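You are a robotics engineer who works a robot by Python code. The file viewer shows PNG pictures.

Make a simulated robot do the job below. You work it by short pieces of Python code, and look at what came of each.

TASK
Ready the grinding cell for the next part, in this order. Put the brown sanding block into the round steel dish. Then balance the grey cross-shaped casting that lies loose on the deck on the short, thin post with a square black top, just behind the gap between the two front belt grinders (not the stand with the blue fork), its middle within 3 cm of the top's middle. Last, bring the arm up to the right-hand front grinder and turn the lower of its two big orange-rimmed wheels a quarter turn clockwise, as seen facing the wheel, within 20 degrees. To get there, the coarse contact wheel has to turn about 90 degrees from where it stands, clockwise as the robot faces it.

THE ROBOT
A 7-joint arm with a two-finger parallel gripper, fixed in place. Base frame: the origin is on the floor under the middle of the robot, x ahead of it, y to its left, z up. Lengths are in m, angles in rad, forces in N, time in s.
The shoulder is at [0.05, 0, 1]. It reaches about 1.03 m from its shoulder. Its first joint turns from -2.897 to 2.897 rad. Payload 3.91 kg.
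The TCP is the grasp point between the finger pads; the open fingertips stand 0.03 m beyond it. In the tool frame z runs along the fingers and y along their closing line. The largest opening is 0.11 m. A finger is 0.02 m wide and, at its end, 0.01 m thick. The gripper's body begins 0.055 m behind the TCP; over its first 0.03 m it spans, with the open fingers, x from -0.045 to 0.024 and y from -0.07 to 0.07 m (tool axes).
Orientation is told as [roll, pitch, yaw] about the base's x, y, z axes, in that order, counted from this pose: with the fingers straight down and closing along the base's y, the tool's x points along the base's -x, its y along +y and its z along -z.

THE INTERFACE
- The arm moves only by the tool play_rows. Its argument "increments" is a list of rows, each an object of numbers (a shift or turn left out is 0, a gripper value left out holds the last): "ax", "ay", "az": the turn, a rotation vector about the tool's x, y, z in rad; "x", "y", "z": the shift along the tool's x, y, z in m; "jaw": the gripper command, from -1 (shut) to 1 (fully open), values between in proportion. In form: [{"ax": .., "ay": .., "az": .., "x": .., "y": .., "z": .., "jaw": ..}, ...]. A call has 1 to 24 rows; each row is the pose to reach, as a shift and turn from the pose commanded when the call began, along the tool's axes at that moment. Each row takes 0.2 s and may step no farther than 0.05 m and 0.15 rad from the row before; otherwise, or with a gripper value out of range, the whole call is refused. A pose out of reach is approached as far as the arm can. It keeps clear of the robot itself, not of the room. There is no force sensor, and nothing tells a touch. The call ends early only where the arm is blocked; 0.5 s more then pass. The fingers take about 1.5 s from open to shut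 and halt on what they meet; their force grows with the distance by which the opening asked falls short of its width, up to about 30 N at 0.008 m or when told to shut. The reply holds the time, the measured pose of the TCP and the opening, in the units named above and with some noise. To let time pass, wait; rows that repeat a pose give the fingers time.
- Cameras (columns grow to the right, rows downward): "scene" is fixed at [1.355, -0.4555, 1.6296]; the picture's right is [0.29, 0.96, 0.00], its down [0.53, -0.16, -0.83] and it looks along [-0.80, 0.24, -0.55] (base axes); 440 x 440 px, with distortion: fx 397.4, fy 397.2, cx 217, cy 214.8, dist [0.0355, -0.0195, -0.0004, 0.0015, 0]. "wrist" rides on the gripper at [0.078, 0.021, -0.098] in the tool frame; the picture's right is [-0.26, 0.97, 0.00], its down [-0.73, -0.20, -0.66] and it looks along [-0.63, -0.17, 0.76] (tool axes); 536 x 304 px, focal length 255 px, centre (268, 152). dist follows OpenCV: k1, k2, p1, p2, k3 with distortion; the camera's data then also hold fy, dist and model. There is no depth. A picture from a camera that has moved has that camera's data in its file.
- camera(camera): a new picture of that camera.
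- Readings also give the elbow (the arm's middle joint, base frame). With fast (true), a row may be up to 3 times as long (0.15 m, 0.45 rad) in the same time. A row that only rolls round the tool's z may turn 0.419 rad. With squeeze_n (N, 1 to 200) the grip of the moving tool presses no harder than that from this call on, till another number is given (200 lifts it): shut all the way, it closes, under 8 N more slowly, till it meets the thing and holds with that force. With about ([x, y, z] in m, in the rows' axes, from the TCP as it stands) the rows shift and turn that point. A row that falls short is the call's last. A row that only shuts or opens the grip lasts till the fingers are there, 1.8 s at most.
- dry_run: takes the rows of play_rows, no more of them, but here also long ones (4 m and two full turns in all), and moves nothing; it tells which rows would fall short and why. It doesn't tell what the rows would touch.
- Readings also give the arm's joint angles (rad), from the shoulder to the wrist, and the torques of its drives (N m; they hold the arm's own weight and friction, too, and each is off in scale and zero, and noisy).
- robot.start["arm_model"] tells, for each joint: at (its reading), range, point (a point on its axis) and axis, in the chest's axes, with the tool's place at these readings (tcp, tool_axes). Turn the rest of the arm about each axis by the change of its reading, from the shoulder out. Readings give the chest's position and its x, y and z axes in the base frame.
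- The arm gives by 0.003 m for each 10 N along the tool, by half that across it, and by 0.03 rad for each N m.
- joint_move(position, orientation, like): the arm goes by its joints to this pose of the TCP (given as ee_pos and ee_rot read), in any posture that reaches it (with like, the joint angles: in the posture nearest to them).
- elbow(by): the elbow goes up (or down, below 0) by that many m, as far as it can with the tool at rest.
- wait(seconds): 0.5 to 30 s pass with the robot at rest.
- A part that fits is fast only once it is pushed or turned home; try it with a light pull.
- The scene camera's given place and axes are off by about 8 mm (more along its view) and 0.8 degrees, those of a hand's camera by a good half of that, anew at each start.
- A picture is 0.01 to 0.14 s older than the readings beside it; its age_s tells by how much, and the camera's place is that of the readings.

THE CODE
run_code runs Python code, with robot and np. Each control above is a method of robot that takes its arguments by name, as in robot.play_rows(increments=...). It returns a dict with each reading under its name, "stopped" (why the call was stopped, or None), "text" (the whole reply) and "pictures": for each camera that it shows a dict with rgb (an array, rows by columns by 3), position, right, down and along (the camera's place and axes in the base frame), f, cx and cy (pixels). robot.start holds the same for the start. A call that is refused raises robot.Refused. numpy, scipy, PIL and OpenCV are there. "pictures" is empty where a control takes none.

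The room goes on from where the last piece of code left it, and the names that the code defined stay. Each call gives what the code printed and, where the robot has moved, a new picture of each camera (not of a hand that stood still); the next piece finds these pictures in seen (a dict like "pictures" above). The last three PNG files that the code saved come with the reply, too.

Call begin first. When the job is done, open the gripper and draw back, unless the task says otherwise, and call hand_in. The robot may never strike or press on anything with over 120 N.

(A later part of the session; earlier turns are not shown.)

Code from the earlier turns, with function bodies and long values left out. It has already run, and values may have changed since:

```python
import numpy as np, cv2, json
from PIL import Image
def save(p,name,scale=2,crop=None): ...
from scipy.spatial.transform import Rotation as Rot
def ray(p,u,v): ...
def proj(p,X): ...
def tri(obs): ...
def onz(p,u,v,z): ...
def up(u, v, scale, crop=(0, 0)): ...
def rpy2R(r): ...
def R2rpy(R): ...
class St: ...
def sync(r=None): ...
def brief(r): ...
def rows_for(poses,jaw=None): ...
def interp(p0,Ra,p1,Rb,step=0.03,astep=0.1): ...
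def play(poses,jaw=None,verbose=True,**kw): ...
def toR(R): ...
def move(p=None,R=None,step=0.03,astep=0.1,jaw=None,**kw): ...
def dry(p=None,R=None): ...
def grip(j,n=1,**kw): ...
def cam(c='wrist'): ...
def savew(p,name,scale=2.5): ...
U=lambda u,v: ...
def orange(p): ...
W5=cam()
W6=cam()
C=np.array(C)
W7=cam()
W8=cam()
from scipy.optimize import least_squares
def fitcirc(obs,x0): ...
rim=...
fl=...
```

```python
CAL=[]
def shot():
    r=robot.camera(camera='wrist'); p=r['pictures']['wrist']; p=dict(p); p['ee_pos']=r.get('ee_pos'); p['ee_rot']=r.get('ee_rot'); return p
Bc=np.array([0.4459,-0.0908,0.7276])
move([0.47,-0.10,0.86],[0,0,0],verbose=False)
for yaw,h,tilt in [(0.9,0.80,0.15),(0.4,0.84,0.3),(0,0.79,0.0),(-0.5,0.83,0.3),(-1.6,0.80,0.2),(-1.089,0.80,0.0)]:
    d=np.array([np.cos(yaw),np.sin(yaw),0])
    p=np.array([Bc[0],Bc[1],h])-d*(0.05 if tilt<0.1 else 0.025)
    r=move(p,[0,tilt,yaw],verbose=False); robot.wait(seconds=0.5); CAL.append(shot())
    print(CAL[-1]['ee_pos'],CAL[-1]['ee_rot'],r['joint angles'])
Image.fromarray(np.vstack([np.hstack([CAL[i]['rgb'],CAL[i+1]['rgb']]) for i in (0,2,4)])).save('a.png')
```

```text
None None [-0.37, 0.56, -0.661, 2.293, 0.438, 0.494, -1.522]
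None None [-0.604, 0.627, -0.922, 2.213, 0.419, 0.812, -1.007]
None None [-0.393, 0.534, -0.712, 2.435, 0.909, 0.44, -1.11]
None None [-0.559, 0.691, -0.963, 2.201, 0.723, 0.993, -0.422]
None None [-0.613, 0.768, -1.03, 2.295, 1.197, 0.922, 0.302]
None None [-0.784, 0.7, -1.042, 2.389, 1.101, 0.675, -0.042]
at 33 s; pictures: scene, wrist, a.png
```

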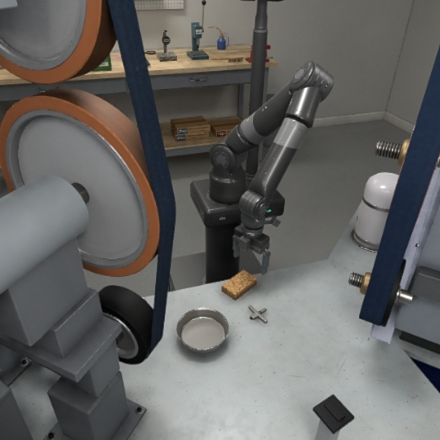

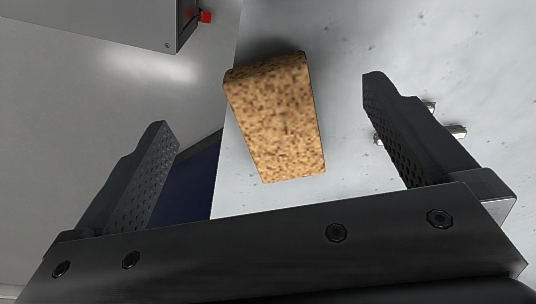

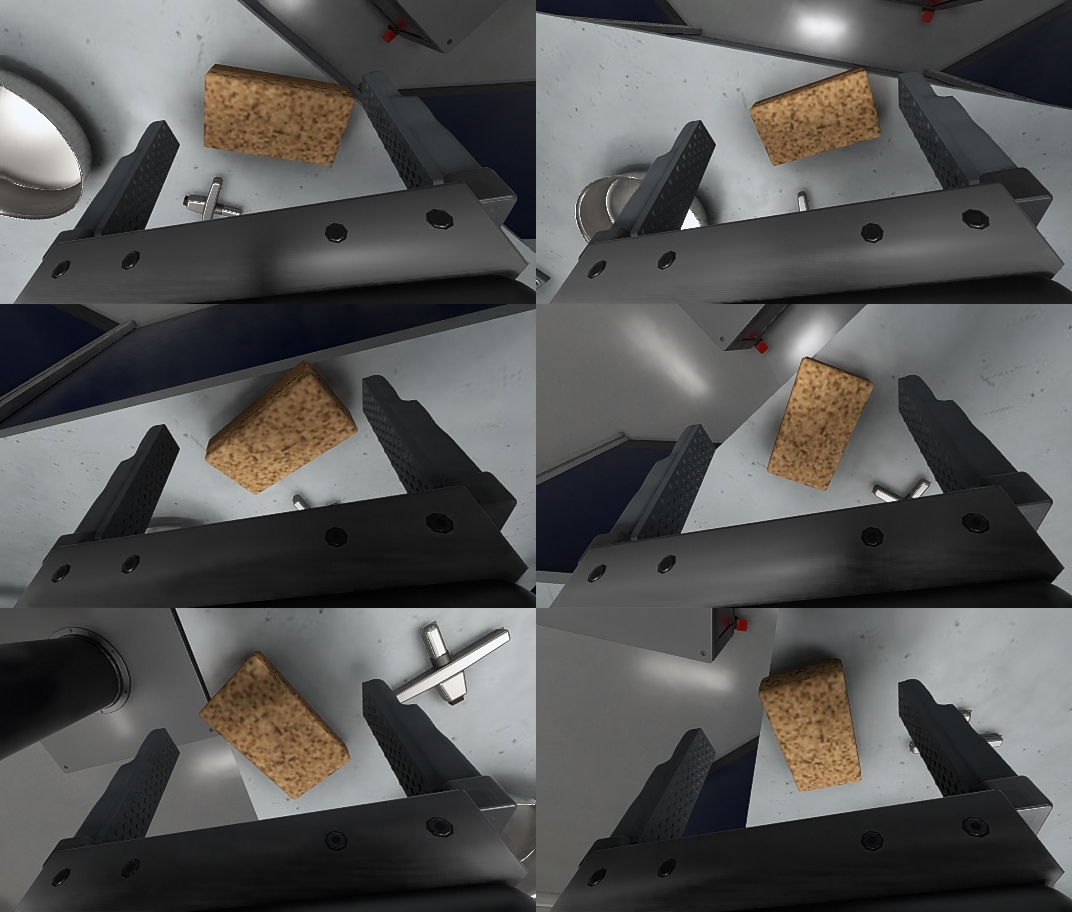

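```python
DC=np.zeros(6)
def corr(p,dc=None):
    dc=DC if dc is None else dc
    M=np.stack([p['right'],p['down'],p['along']],1)
    M=Rot.from_matrix(M).as_matrix()
    q=dict(p); q['position']=np.array(p['position'])+M@dc[:3]
    M2=M@Rot.from_rotvec(dc[3:]).as_matrix(); q['right'],q['down'],q['along']=M2.T
    return q
def ortho(p,c,z,ex,ey,w,h,res):
    gx,gy=np.meshgrid((np.arange(w)-w/2)*res,(np.arange(h)-h/2)*res)
    X=np.array([c[0],c[1],z])+gx[...,None]*ex+gy[...,None]*ey
    uv=proj(p,X.reshape(-1,3)).reshape(h,w,2).astype(np.float32)
    return cv2.remap(np.asarray(p['rgb']),uv[...,0],uv[...,1],cv2.INTER_CUBIC),uv
a=np.radians(27.6); ex=np.array([np.cos(a),np.sin(a),0]); ey=np.array([np.sin(a),-np.cos(a),0])
views=CAL+[W6,W5]
def calib(dc,z):
    res=0.0004; Wd,Hd=220,340
    O=[ortho(corr(p,dc),Bc,z,ex,ey,Wd,Hd,res) for p in views]
    G=[]
    for o,_ in O:
        g=cv2.cvtColor(o,cv2.COLOR_RGB2GRAY).astype(np.float32); G.append(cv2.GaussianBlur(g,(0,0),1.5)-cv2.GaussianBlur(g,(0,0),8))
    obs=[]; pts=[]; ref=4; hw=22; sr=22
    for cx in (75,110,145):
        for cy in (75,120,170,220,265):
            T=G[ref][cy-hw:cy+hw+1,cx-hw:cx+hw+1]; k=len(pts)
            pts.append(Bc[:2]+((cx-Wd/2)*ex+(cy-Hd/2)*ey)[:2]*res)
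            for i in range(len(views)):
                m=cv2.matchTemplate(G[i][cy-hw-sr:cy+hw+sr+1,cx-hw-sr:cx+hw+sr+1],T,cv2.TM_CCOEFF_NORMED)
                _,mx,_,l=cv2.minMaxLoc(m)
                if mx>0.65:
                    uv=O[i][1][cy+l[1]-sr,cx+l[0]-sr]; obs.append((i,k,uv[0],uv[1]))
    pts=np.array(pts); nv=len(views)
    def f(x):
        P=np.c_[x[7:7+2*len(pts)].reshape(-1,2),np.full(len(pts),x[6])]; nz=x[7+2*len(pts):].reshape(nv,6)
        cs=[corr(p,x[:6]+nz[i]) for i,p in enumerate(views)]
        pr=[proj(c,P) for c in cs]
        return np.r_[np.concatenate([(pr[i][k]-(u,v))/0.5 for i,k,u,v in obs]),x[:3]/0.004,x[3:6]/0.007,(nz/np.array([.0005]*3+[.0015]*3)).ravel()]
    o=least_squares(f,np.r_[dc,z,pts.ravel(),np.zeros(nv*6)],loss='soft_l1',x_scale=0.001)
    cov=np.linalg.inv(o.jac.T@o.jac)
    print(len(obs),np.bincount([b[0] for b in obs]),o.x[:7],np.sqrt(np.diag(cov))[:7],np.sqrt(np.mean(o.fun[:2*len(obs)]**2))*0.5)
    return o.x[:6],o.x[6],O
dc,zb,O=calib(np.zeros(6),0.7276); dc,zb,O=calib(dc,zb)
Image.fromarray(np.vstack([np.hstack([o for o,_ in O[:4]]),np.hstack([o for o,_ in O[4:]])])).save('a.png')
```

```text
119 [15 15 15 15 15 15 15 14] [ 0.0034  0.0005  0.0033  0.0011  0.0039 -0.0053  0.7293] [0.0011 0.0016 0.0026 0.004  0.0049 0.0062 0.0022] 0.10149796390662988
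120 [15 15 15 15 15 15 15 15] [ 0.0037  0.0003  0.0027 -0.0002  0.0028 -0.0059  0.7293] [0.0011 0.0015 0.0025 0.0039 0.0047 0.0062 0.0022] 0.06704382939449566
at 33 s; pictures: a.png
```

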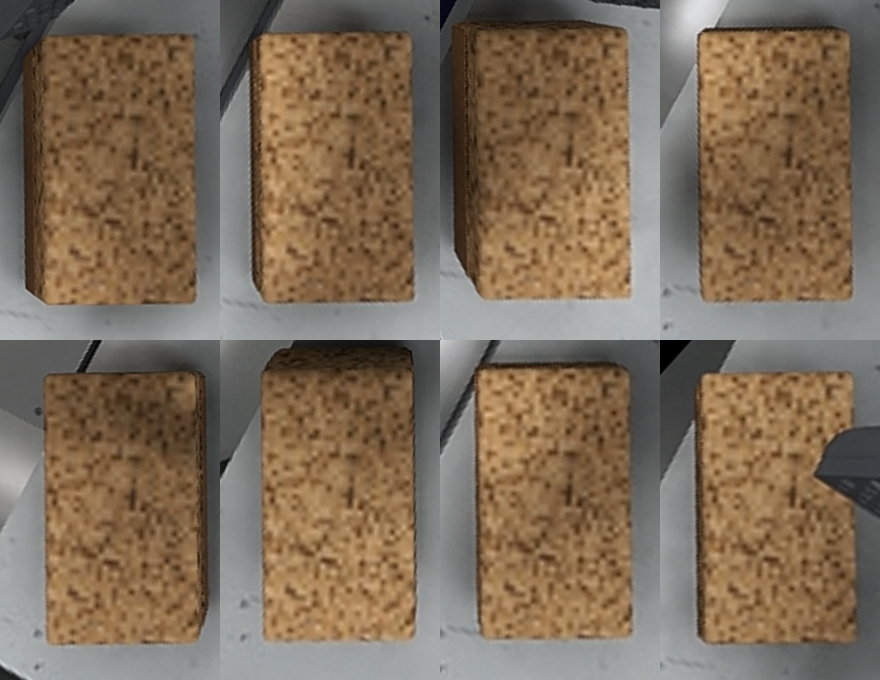

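```python
DC=dc.copy()
_c={}
def K(p):
    if id(p) not in _c: _c[id(p)]=(p,corr(p))
    return _c[id(p)][1]
print('rim',fitcirc([(K(p),u,v) for p,u,v in rim],[0.6,-0.27,0.74,0.07]))
print('floor',fitcirc([(K(p),u,v) for p,u,v in fl],[0.6,-0.27,0.70,0.06]))
print('speck',tri([(K(W7),*U(541,234)),(K(W8),*U(989,63)),(K(W5),*U(830,371))]))
print('speck',tri([(K(W7),*U(927,55)),(K(W6),*U(874,386))]))
print('speck',tri([(K(W7),*U(222,242)),(K(W8),*U(693,75))]))
yawB=np.radians(28.2-90)
move([0.4487,-0.089,0.79],[0,0,yawB],verbose=False)
move([0.4487,-0.089,0.740],step=0.015)
```

```text
rim (array([ 0.6091, -0.2587,  0.7414,  0.0748]), np.float64(0.001212154797584436))
floor (array([ 0.6079, -0.2577,  0.7156,  0.0625]), np.float64(0.0015924398920105498))
speck (array([ 0.5465, -0.1134,  0.702 ]), [0.0004, 0.0007, 0.0002])
speck (array([0.5236, 0.014 , 0.6959]), [0.0005, 0.0005])
speck (array([ 0.5237, -0.2233,  0.7012]), [0.0004, 0.0004])
t 34.5 pos [0.4491, -0.089, 0.7411] rot [0.001, 0.001, -1.079] w 0.11 stop None
  q [-0.538, 0.848, -0.871, 2.286, 1.267, 0.646, -0.244] tau [-0.52, -14.27, -8.26, -2.51, -0.01, 0.07, -0.05] elb [0.3498, 0.1458, 1.2586]
at 35 s; pictures: scene, wrist
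```

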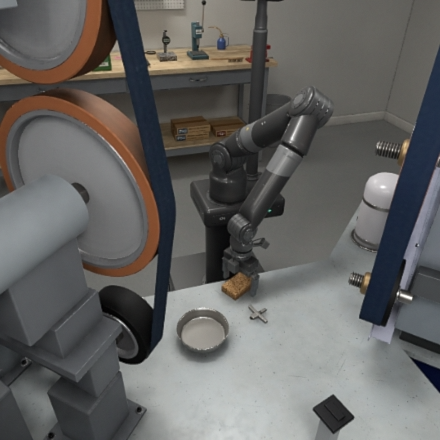

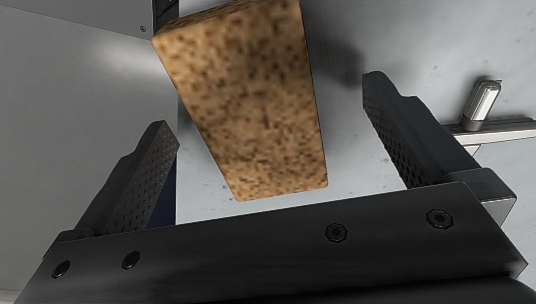

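```python
r=grip(-1,1,squeeze_n=25); robot.wait(seconds=0.7)
G1=cam()
r=move([0.4487,-0.089,0.82],step=0.015); G2=cam()
Image.fromarray(np.vstack([G1['rgb'],G2['rgb']])).save('a.png')
```

```text
t 36.5 pos [0.4496, -0.0888, 0.7418] rot [0.001, 0.001, -1.079] w 0.0607 stop None
  q [-0.538, 0.848, -0.869, 2.286, 1.267, 0.646, -0.241] tau [-0.13, -13.32, -8.27, -2.76, -0.1, 0.14, 0.03] elb [0.3495, 0.1432, 1.2599]
t 38.8 pos [0.4499, -0.0874, 0.821] rot [0.001, 0.001, -1.079] w 0.0607 stop None
  q [-0.698, 0.723, -1.087, 2.293, 1.025, 0.757, -0.054] tau [-0.05, -11.14, -8.39, -4.18, -0.12, 0.2, 0.0] elb [0.2954, 0.1591, 1.3034]
at 39 s; pictures: scene, wrist, a.png
```

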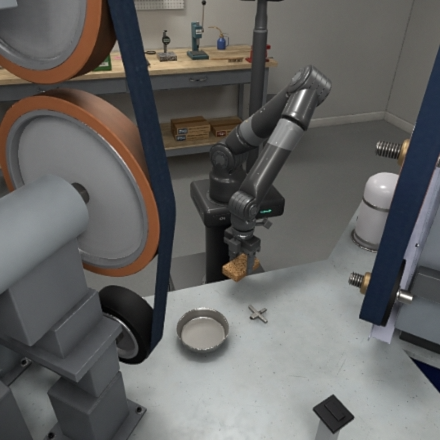

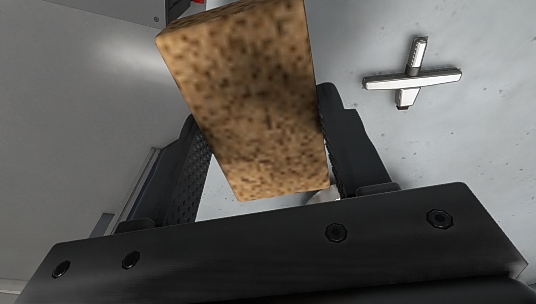

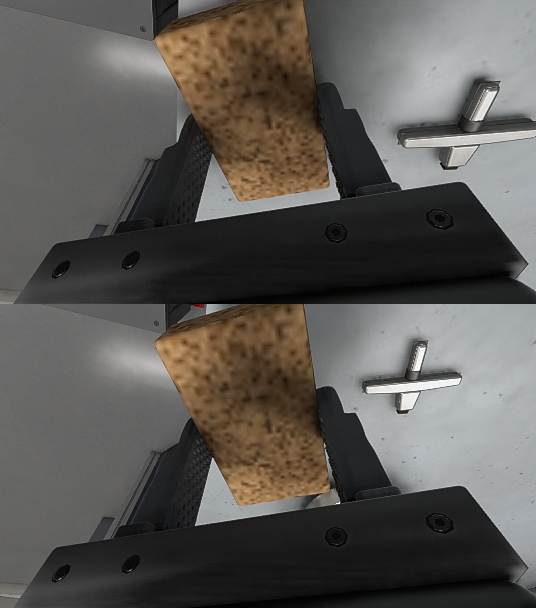

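```python
Dc=np.array([0.6088,-0.2585])
move([Dc[0],Dc[1],0.82],verbose=False)
r=move([Dc[0],Dc[1],0.79],step=0.015); robot.wait(seconds=0.5)
p=cam(); im=cv2.resize(np.asarray(p['rgb']),None,fx=2.5,fy=2.5,interpolation=cv2.INTER_CUBIC)
def draw(im,p,X,col=(255,0,0),sc=2.5,crop=(0,0),rad=2):
    for u,v in proj(p,X): cv2.circle(im,(int(round((u-crop[0]+.5)*sc-.5)),int(round((v-crop[1]+.5)*sc-.5))),rad,col,-1)
t=np.linspace(0,2*np.pi,60)
draw(im,K(p),np.c_[Dc[0]+.0748*np.cos(t),Dc[1]+.0748*np.sin(t),t*0+.7414])
Image.fromarray(im).save('a.png')
save(cam('scene'),'b.png',5,(140,240,300,380))
```

```text
t 41.7 pos [0.6101, -0.2593, 0.7908] rot [0.001, 0.001, -1.079] w 0.0607 stop None
  q [-0.197, 1.052, -0.967, 1.641, 1.0, 1.018, -0.031] tau [-0.23, -19.35, -12.38, -4.67, 0.05, -0.01, 0.03] elb [0.4239, 0.0416, 1.1895]
at 42 s; pictures: scene, wrist, a.png, b.png
```

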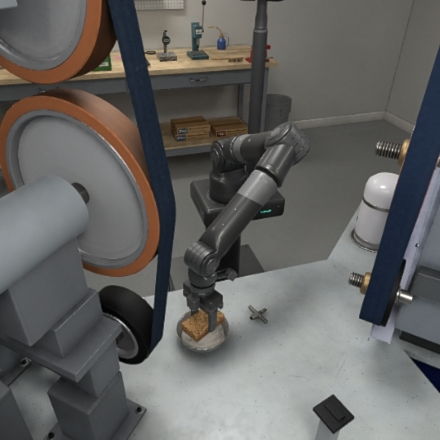

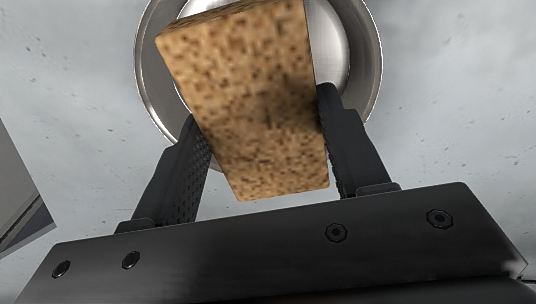

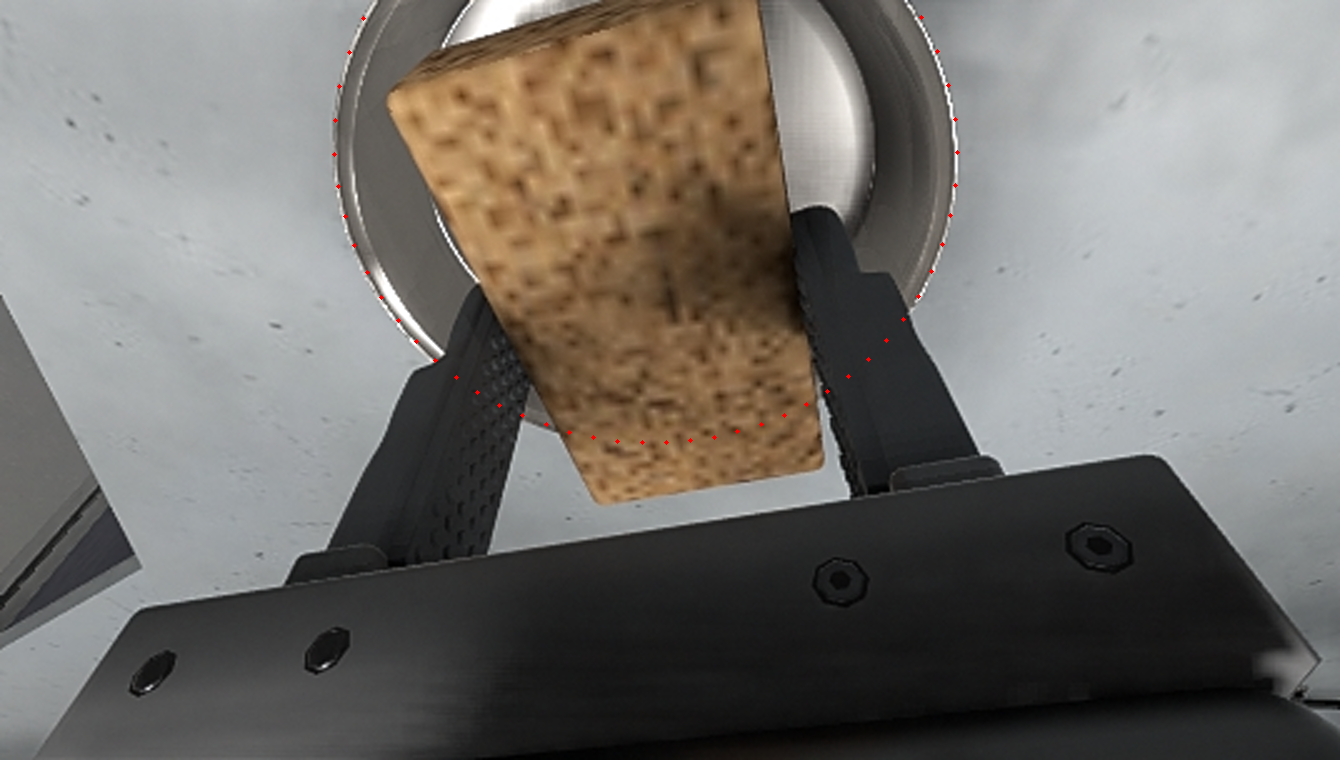

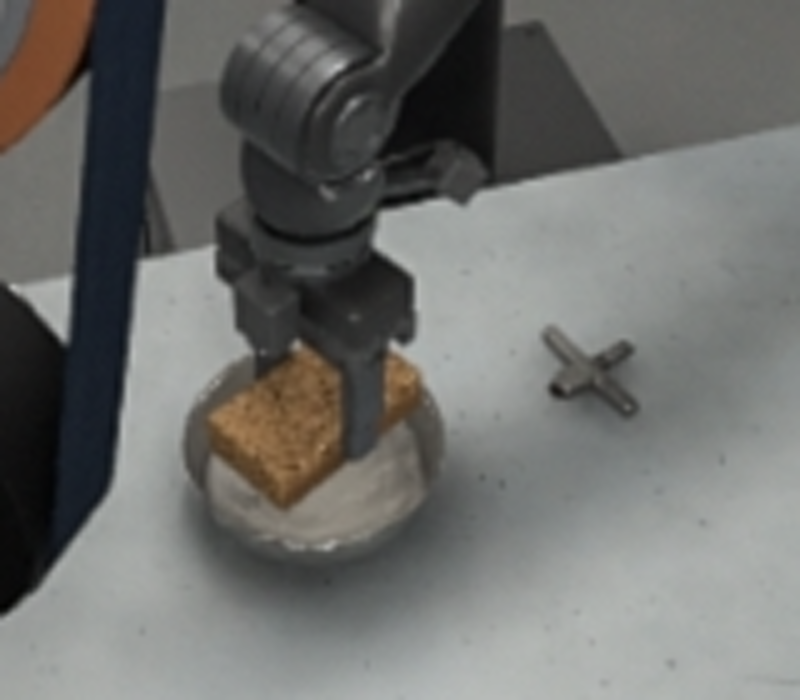

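```python
Dc2=Dc+np.array([-0.0005,0.0005])
ims=[]
for z in (0.765,0.757,0.752,0.748):
    r=move([Dc2[0],Dc2[1],z],step=0.008); ims.append(cam()['rgb'])
Image.fromarray(np.vstack([np.hstack(ims[:2]),np.hstack(ims[2:])])).save('a.png')
```

```text
t 43.3 pos [0.6096, -0.2571, 0.7664] rot [0.0, 0.001, -1.079] w 0.0607 stop None
  q [-0.185, 1.079, -0.934, 1.644, 1.023, 0.979, -0.044] tau [-1.77, -19.09, -9.51, -4.6, 0.4, 0.67, 0.01] elb [0.4301, 0.0391, 1.1779]
t 44.1 pos [0.609, -0.2581, 0.7623] rot [0.002, -0.003, -1.083] w 0.0607 stop None
  q [-0.18, 1.084, -0.927, 1.646, 1.03, 0.967, -0.049] tau [-4.37, -17.19, -5.04, -4.66, 1.01, 0.91, 0.0] elb [0.4351, 0.0358, 1.1757]
t 44.5 pos [0.608, -0.2593, 0.7586] rot [0.0, -0.003, -1.083] w 0.0607 stop None
  q [-0.178, 1.086, -0.923, 1.646, 1.03, 0.963, -0.051] tau [-2.73, -14.2, -2.03, -4.55, 1.29, -0.02, 0.03] elb [0.4336, 0.0348, 1.1734]
t 44.9 pos [0.6081, -0.2593, 0.7582] rot [-0.004, -0.003, -1.081] w 0.0614 stop None
  q [-0.178, 1.089, -0.923, 1.644, 1.026, 0.965, -0.047] tau [-3.58, -11.48, 0.05, -4.01, 1.78, -0.6, 0.03] elb [0.4304, 0.0353, 1.1707]
at 45 s; pictures: scene, wrist, a.png
```

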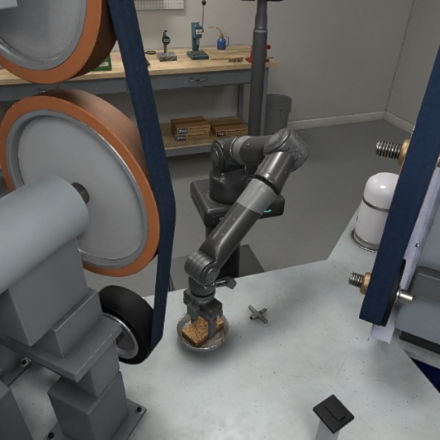

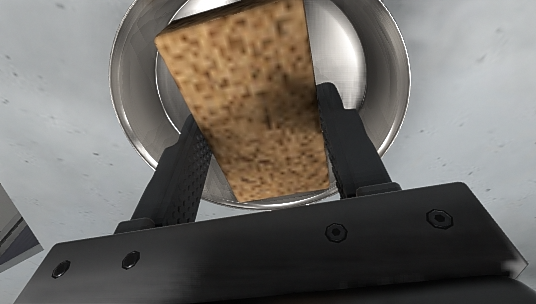

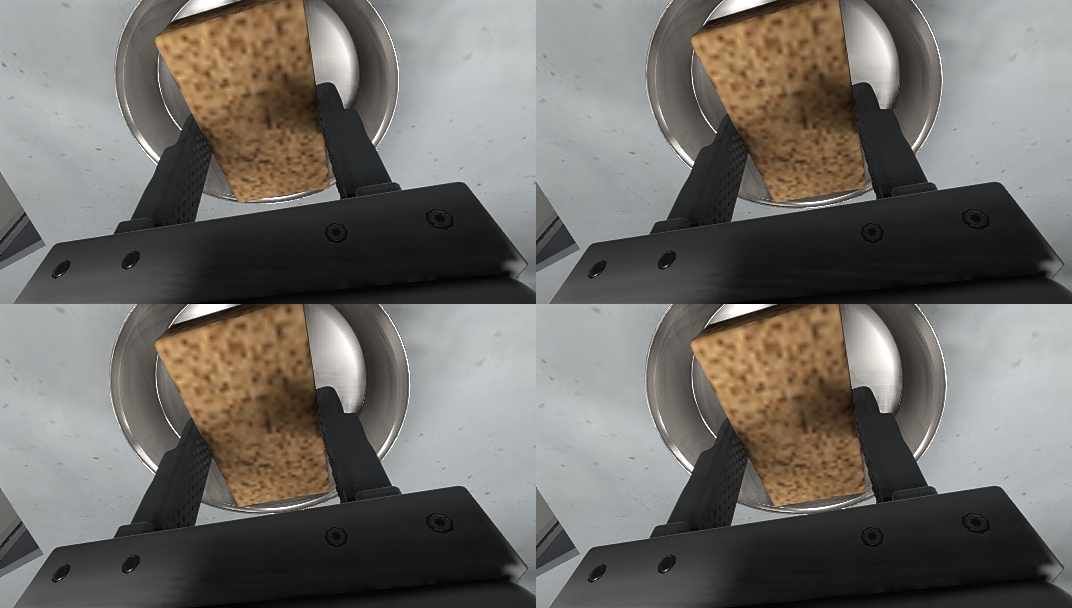

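```python
move([0.6082,-0.259,0.7585],step=0.008)
jw=lambda w: 2*w/0.11-1
grip(jw(0.076),2); robot.wait(seconds=0.5)
move([0.6082,-0.259,0.83],step=0.015)
grip(1,1,verbose=False)
move([0.56,-0.24,0.85],[0,0.1,-0.4]); A1=cam(); savew(A1,'a.png')
save(cam('scene'),'b.png',5,(140,240,300,380))
```

```text
t 45.6 pos [0.6081, -0.259, 0.7587] rot [-0.003, -0.003, -1.081] w 0.0612 stop None
  q [-0.183, 1.093, -0.934, 1.648, 1.038, 0.97, -0.054] tau [-2.22, -18.03, -9.02, -4.71, 0.42, 0.86, 0.07] elb [0.4339, 0.0373, 1.1722]
t 46.6 pos [0.6088, -0.2586, 0.7584] rot [0.005, 0.002, -1.082] w 0.0759 stop None
  q [-0.182, 1.091, -0.929, 1.648, 1.042, 0.974, -0.056] tau [-0.37, -19.39, -12.21, -4.58, -0.01, 0.14, 0.02] elb [0.433, 0.0383, 1.175]
t 48.5 pos [0.6101, -0.2578, 0.832] rot [0.005, 0.001, -1.081] w 0.0759 stop None
  q [-0.222, 0.995, -1.011, 1.644, 0.955, 1.066, -0.009] tau [0.29, -17.7, -11.8, -4.88, -0.12, 0.2, 0.06] elb [0.4117, 0.046, 1.211]
t 51.5 pos [0.5614, -0.2379, 0.8529] rot [0.001, 0.095, -0.397] w 0.1099 stop None
  q [-0.223, 0.862, -0.944, 1.751, 0.764, 1.065, -0.623] tau [0.22, -16.32, -10.77, -5.52, -0.15, 0.37, 0.05] elb [0.3828, 0.0434, 1.255]
at 52 s; pictures: scene, wrist, a.png, b.png
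```

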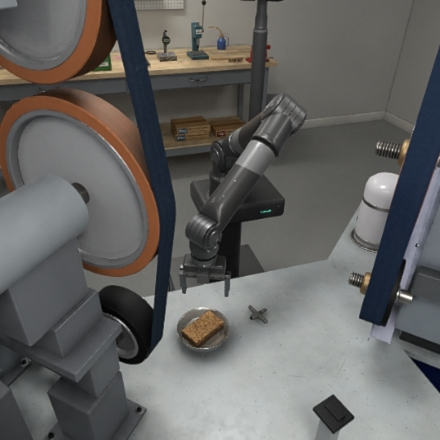

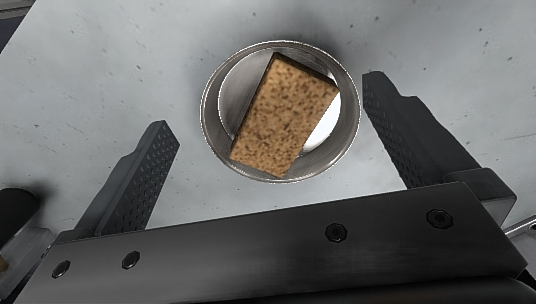

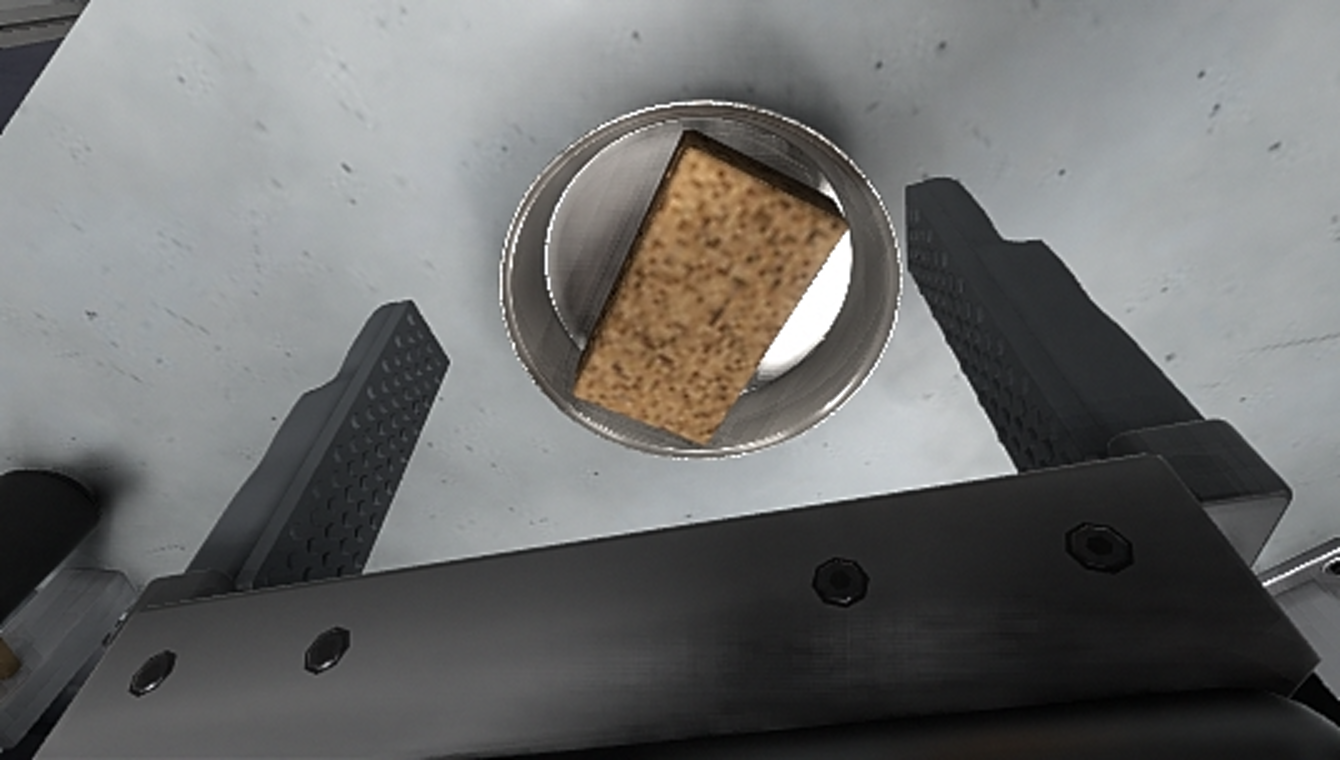

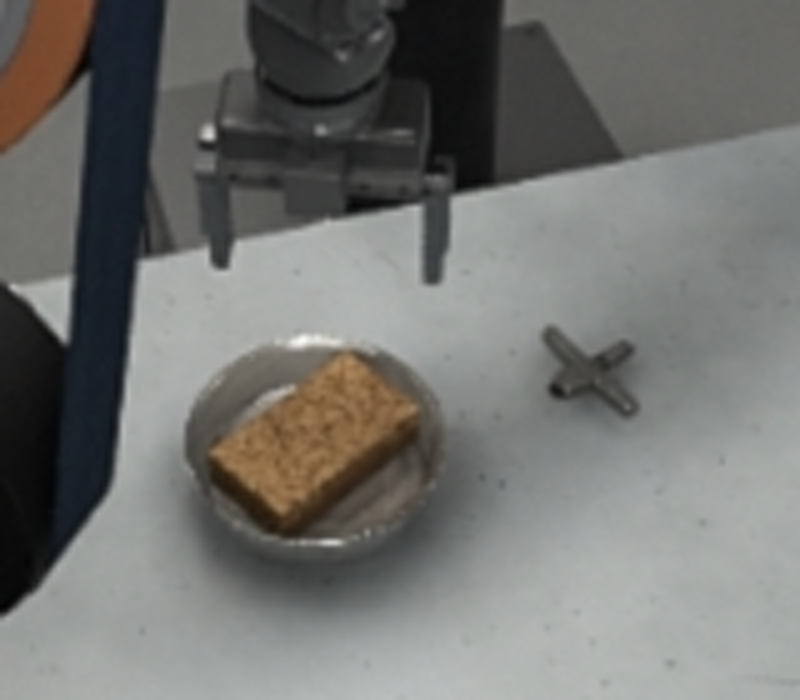

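```python
def RT(psi,th,top=True):
    z=np.array([np.sin(th)*np.cos(psi),np.sin(th)*np.sin(psi),-np.cos(th)])
    x=np.array([np.cos(th)*np.cos(psi),np.cos(th)*np.sin(psi),np.sin(th)])*(1 if top else -1)
    return np.stack([x,np.cross(z,x),z],1)
move([0.57,-0.18,0.86],[0,0.1,-1.5],verbose=False); A2=cam(); savew(A2,'a.png')
move([0.60,-0.10,0.90],RT(0.32,0))
move([0.62,-0.08,0.85],RT(0.32,0.8)); A3=cam(); savew(A3,'b.png')
dry([0.88,-0.10,0.98],RT(0.0,1.0))
```

```text
t 57.4 pos [0.6, -0.0977, 0.9018] rot [0.0, 0.005, -2.826] w 0.1099 stop None
  q [-0.702, 1.063, -1.389, 1.813, 1.108, 1.297, 1.826] tau [-0.28, -15.89, -15.09, -4.1, -0.06, 0.12, -0.01] elb [0.3573, 0.2075, 1.1993]
t 59.4 pos [0.6222, -0.0764, 0.8506] rot [-0.004, 0.802, -2.827] w 0.1099 stop None
  q [-0.614, 0.941, -1.115, 2.182, 2.115, 1.141, 1.03] tau [0.72, -15.58, -11.68, -3.47, 0.75, 0.63, -0.06] elb [0.3565, 0.1726, 1.2334]
every row is in reach
at 59 s; pictures: scene, wrist, a.png, b.png
```

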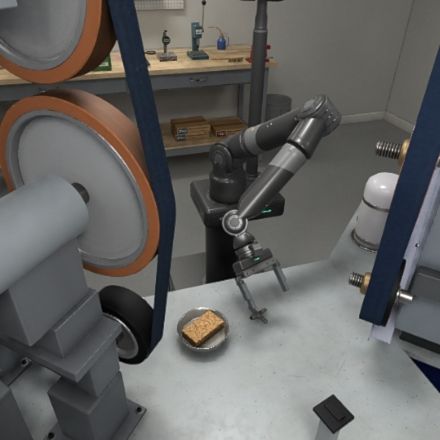

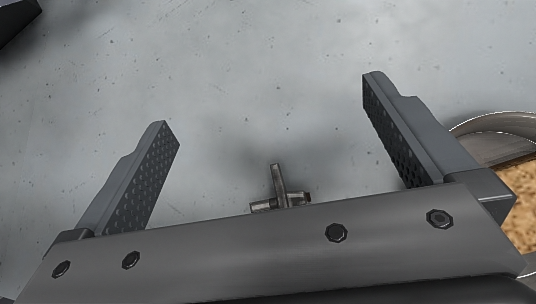

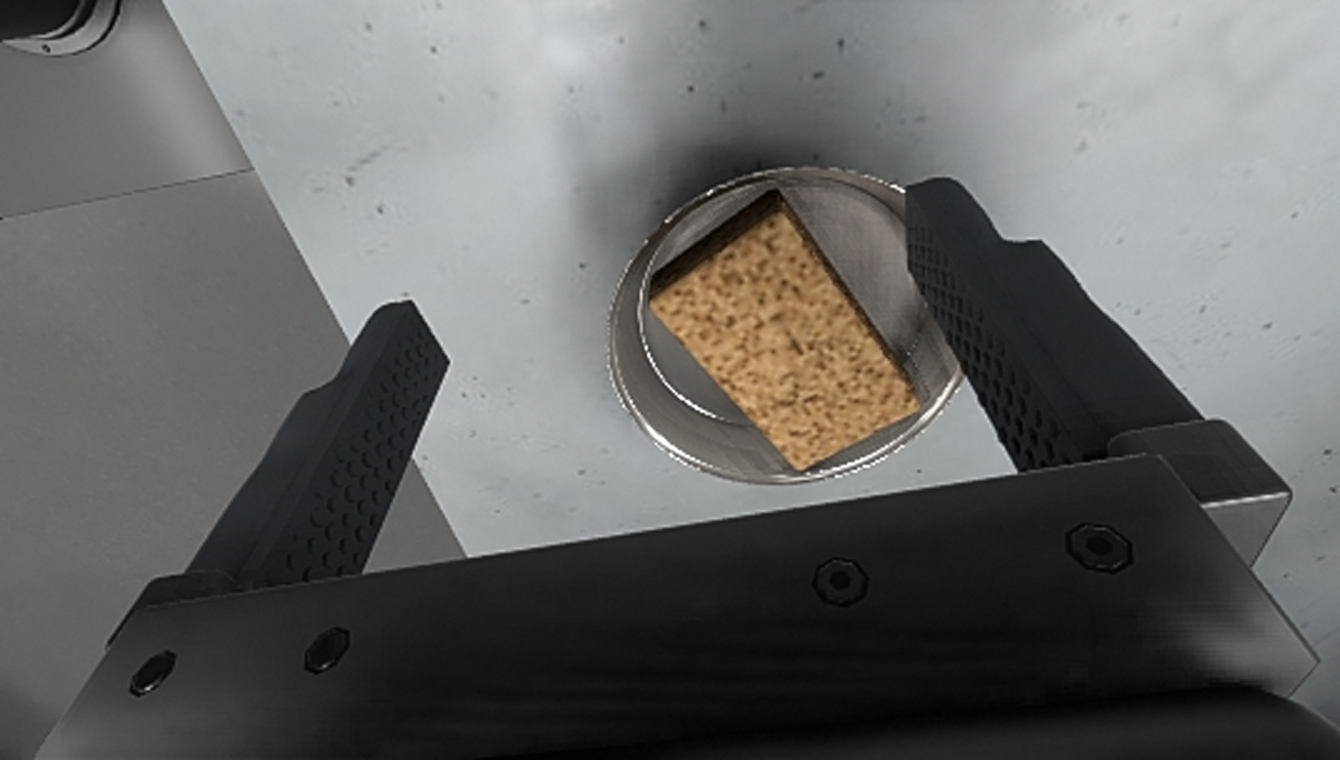

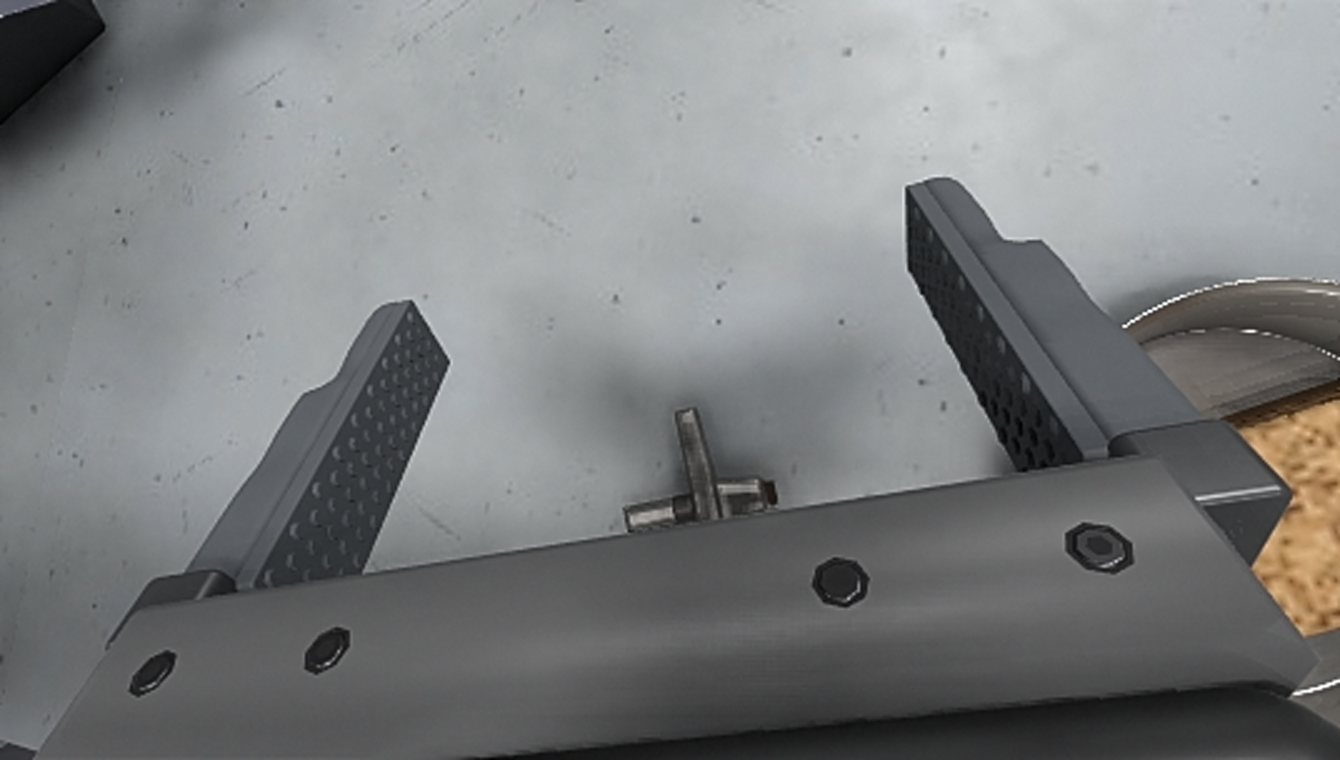

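```python
for a,b in [((688,146),(648,303)),((848,223),(783,207)),((708,444),(920,408)),((574,394),(800,472))]:
    print(tri([(K(A1),*U(*a)),(K(A2),*U(*b))]))
move([0.72,-0.10,0.93],RT(0.0,0.95))
move([0.84,-0.10,0.96],RT(0.0,1.05)); P1=cam(); savew(P1,'a.png')
```

```text
(array([ 0.5557, -0.2244,  0.744 ]), [0.0005, 0.0005])
(array([ 0.6105, -0.1961,  0.7416]), [0.0007, 0.0007])
(array([ 0.6588, -0.2898,  0.7492]), [0.0005, 0.0005])
(array([ 0.6069, -0.3201,  0.7467]), [0.001, 0.001])
t 60.7 pos [0.7216, -0.0973, 0.9337] rot [-0.003, 0.946, 3.142] w 0.1099 stop None
  q [-0.654, 0.89, -1.15, 1.979, 2.217, 0.82, 1.33] tau [-0.76, -14.73, -12.89, -5.14, 0.85, 0.29, -0.03] elb [0.3382, 0.1741, 1.2531]
t 62.3 pos [0.841, -0.0995, 0.9594] rot [0.004, 1.049, -3.135] w 0.1099 stop None
  q [-0.517, 1.005, -1.08, 1.614, 2.222, 0.726, 1.487] tau [-0.86, -19.19, -13.66, -5.52, 0.81, 0.36, -0.06] elb [0.3835, 0.1489, 1.21]
at 62 s; pictures: scene, wrist, a.png
```

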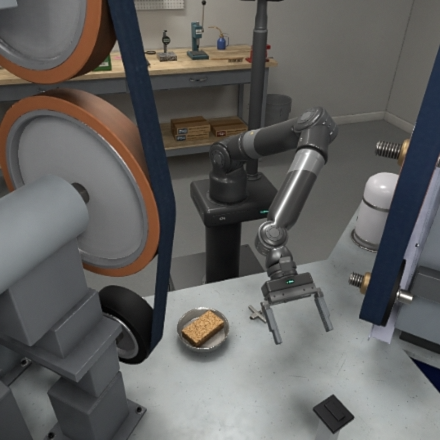

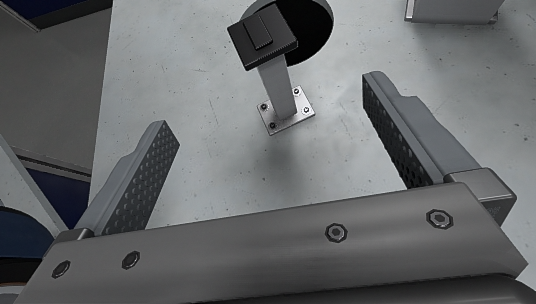

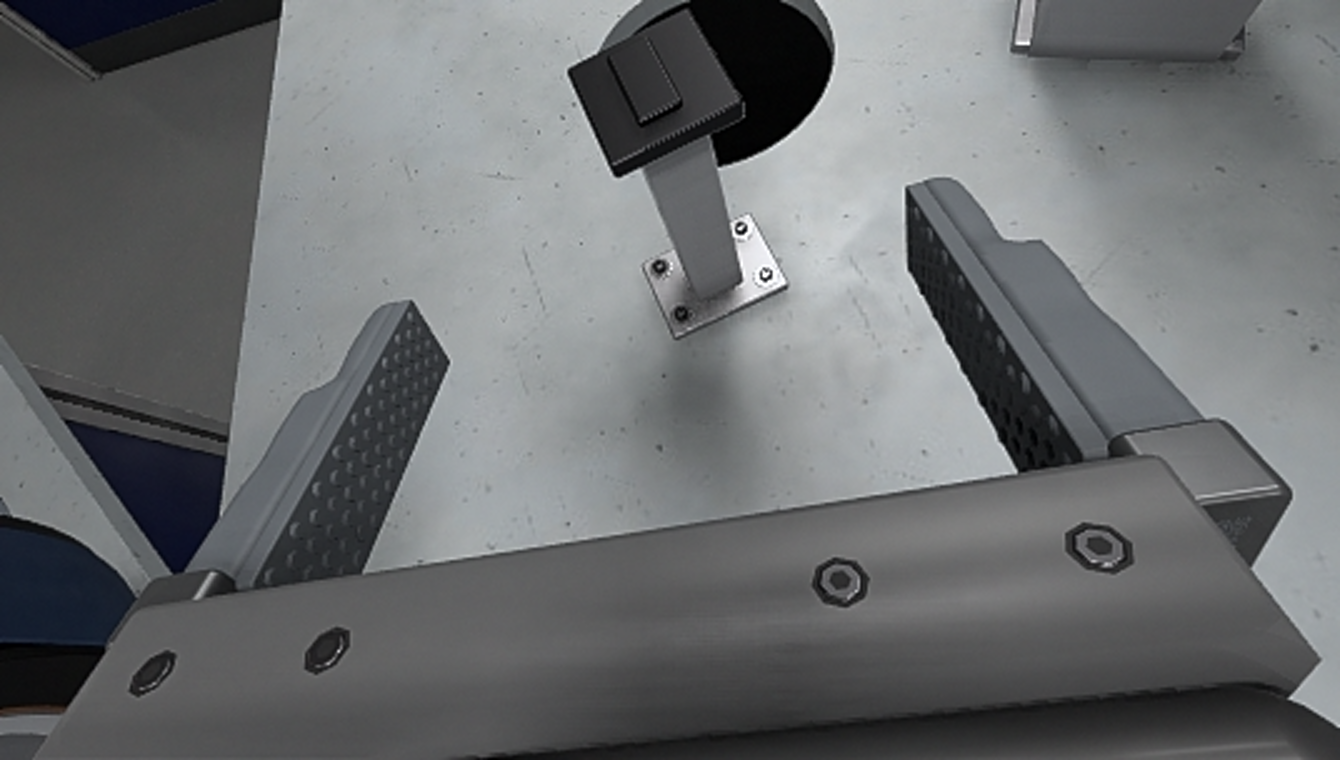

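```python
move([0.93,-0.13,0.93],RT(0.0,1.0)); robot.wait(seconds=0.5); P2=cam()
move([0.97,-0.08,0.925],RT(0.0,0.9)); robot.wait(seconds=0.5); P3=cam()
def cropat(p,X,name,half=55,sc=8):
    u,v=proj(K(p),X)[0]; c=(int(max(0,u-half)),int(max(0,v-half)))
    save(p,name,sc,(c[0],c[1],c[0]+2*half,c[1]+2*half)); print(name,c); return c
PT=np.array([1.005,-0.10,0.862])
c1=cropat(P1,PT,'a.png');c2=cropat(P2,PT,'b.png',65,7);c3=cropat(P3,PT,'c.png',75,6)
```

```text
t 64.0 pos [0.9308, -0.1285, 0.931] rot [-0.001, 1.005, -3.142] w 0.1099 stop None
  q [-0.309, 1.164, -1.007, 1.206, 2.016, 0.654, 1.784] tau [-0.55, -22.45, -12.57, -5.59, 0.55, -0.35, 0.09] elb [0.4371, 0.0867, 1.1475]
t 65.6 pos [0.9715, -0.0781, 0.9235] rot [-0.006, 0.897, 3.138] w 0.1099 stop None
  q [-0.288, 1.253, -1.038, 0.934, 1.662, 0.649, 2.251] tau [-0.58, -24.26, -10.98, -5.32, 0.49, -0.83, -0.01] elb [0.4476, 0.0798, 1.1113]
a.png (211, 0)
b.png (172, 27)
c.png (228, 37)
at 66 s; pictures: scene, wrist, a.png, b.png, c.png
```

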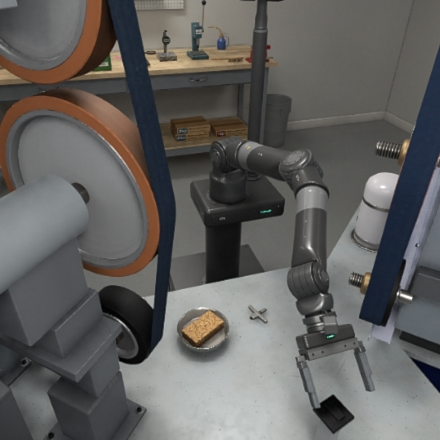

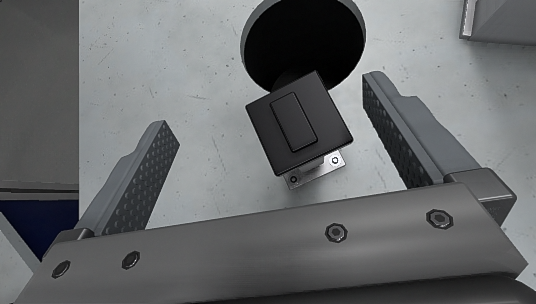

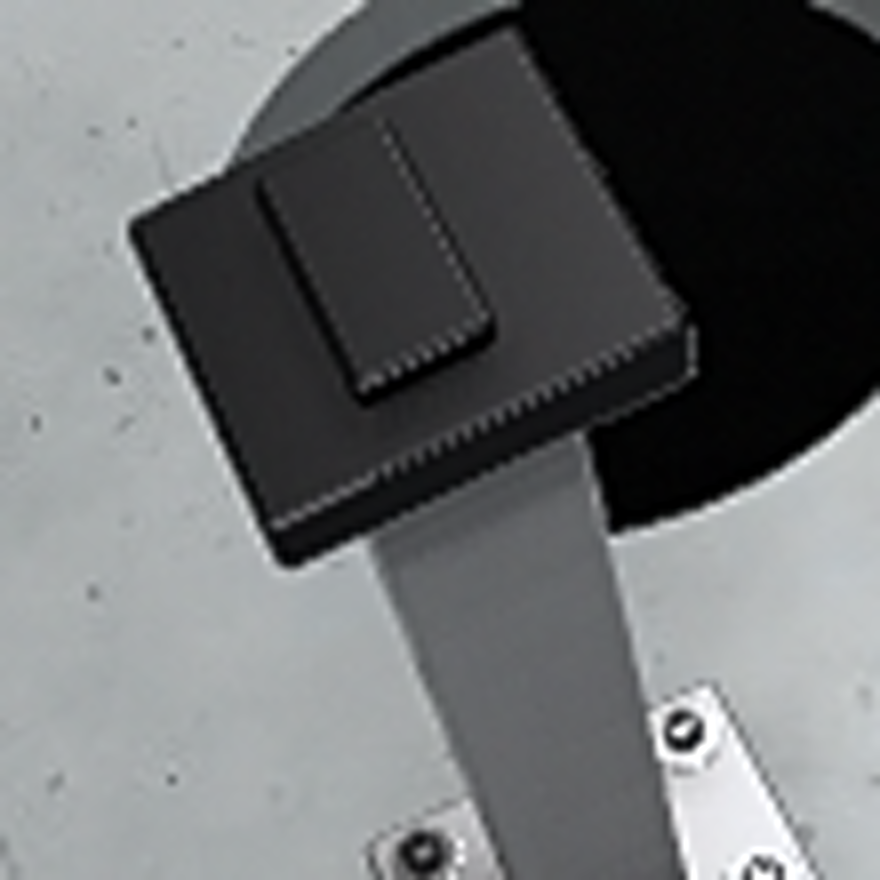

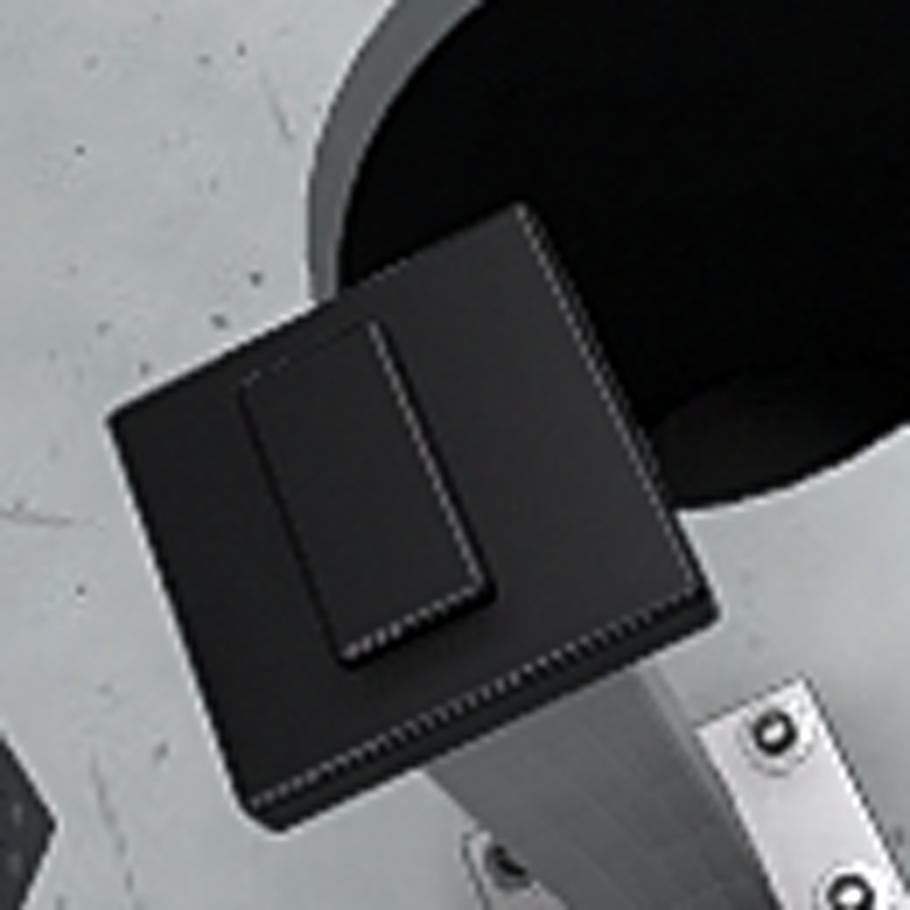

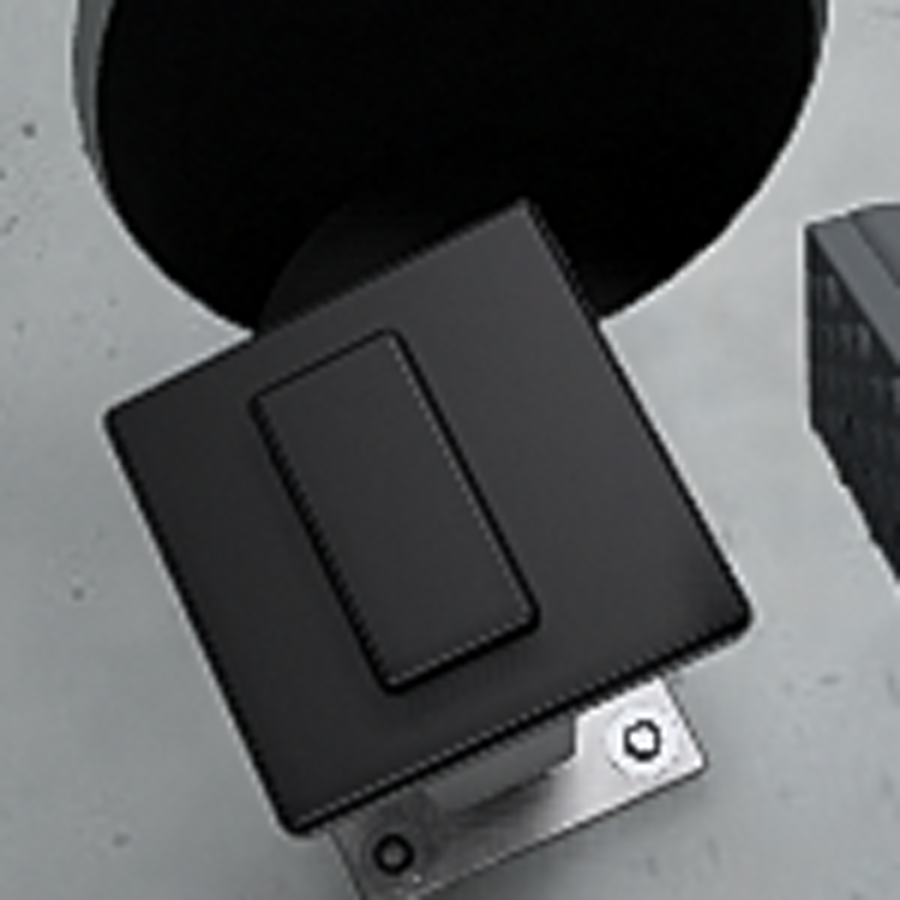

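```python
def t3(a,b,c): return tri([(K(P1),*up(*a,8,c1)),(K(P2),*up(*b,7,c2)),(K(P3),*up(*c,6,c3))])
sq=[t3(*x) for x in [((130,222),(108,418),(104,415)),((515,25),(522,203),(527,200)),((688,315),(698,590),(748,612)),((272,527),(248,806),(290,826))]]
rb=[t3(*x) for x in [((260,178),(240,385),(253,400)),((382,118),(374,322),(393,330)),((490,318),(482,582),(535,610)),((360,388),(343,657),(390,682))]]
for nm,q in (('sq',sq),('rib',rb)):
    for x in q: print(x)
    Q=np.array([x[0] for x in q]); print(nm,Q.mean(0),[round(np.linalg.norm(Q[i]-Q[(i+1)%4]),4) for i in range(4)],np.degrees(np.arctan2(*((Q[0]+Q[1]-Q[2]-Q[3])[[1,0]]))))
move([0.80,-0.09,0.95],RT(0.0,0.95),verbose=False)
move([0.60,-0.08,0.85],RT(0.32,0.85),verbose=False)
move([0.545,-0.12,0.79],RT(0.32,0.85)); robot.wait(seconds=0.5); X1=cam()
move([0.535,-0.088,0.765],RT(0.32,0.85)); robot.wait(seconds=0.5); X2=cam()
CX=np.array([0.579,-0.076,0.71])
d1=cropat(X1,CX,'a.png',65,7); d2=cropat(X2,CX,'b.png',75,6)
```

```text
(array([ 1.0165, -0.0592,  0.8702]), [0.0004, 0.0006, 0.0004])
(array([ 1.0307, -0.1137,  0.8708]), [0.0006, 0.0008, 0.0004])
(array([ 0.9769, -0.1278,  0.8711]), [0.0007, 0.0009, 0.0005])
(array([ 0.9631, -0.0738,  0.8697]), [0.0005, 0.0008, 0.0003])
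sq [ 0.9968 -0.0936  0.8705] [np.float64(0.0563), np.float64(0.0555), np.float64(0.0557), np.float64(0.0553)] 14.971927467108719
(array([ 1.0123, -0.0785,  0.8752]), [0.0006, 0.0008, 0.0002])
(array([ 1.0167, -0.0955,  0.875 ]), [0.0005, 0.0007, 0.0006])
(array([ 0.9811, -0.105 ,  0.875 ]), [0.0006, 0.0009, 0.0007])
(array([ 0.9764, -0.088 ,  0.8741]), [0.0005, 0.0007, 0.0006])
rib [ 0.9966 -0.0917  0.8748] [np.float64(0.0175), np.float64(0.0369), np.float64(0.0177), np.float64(0.0372)] 14.816101073246276
t 71.0 pos [0.5472, -0.1165, 0.7926] rot [0.003, 0.853, -2.815] w 0.1099 stop None
  q [-0.456, 1.04, -1.021, 2.339, 2.265, 1.37, 0.74] tau [-0.58, -14.61, -10.46, -1.5, 0.62, 1.0, 0.03] elb [0.3998, 0.1302, 1.192]
t 72.2 pos [0.5342, -0.0861, 0.7657] rot [0.003, 0.853, -2.817] w 0.1099 stop None
  q [-0.501, 1.073, -0.955, 2.382, 2.374, 1.37, 0.7] tau [-0.22, -14.75, -10.31, -1.28, 0.53, 1.09, -0.06] elb [0.3985, 0.1536, 1.1807]
a.png (174, 50)
b.png (198, 20)
at 73 s; pictures: scene, wrist, a.png, b.png
```

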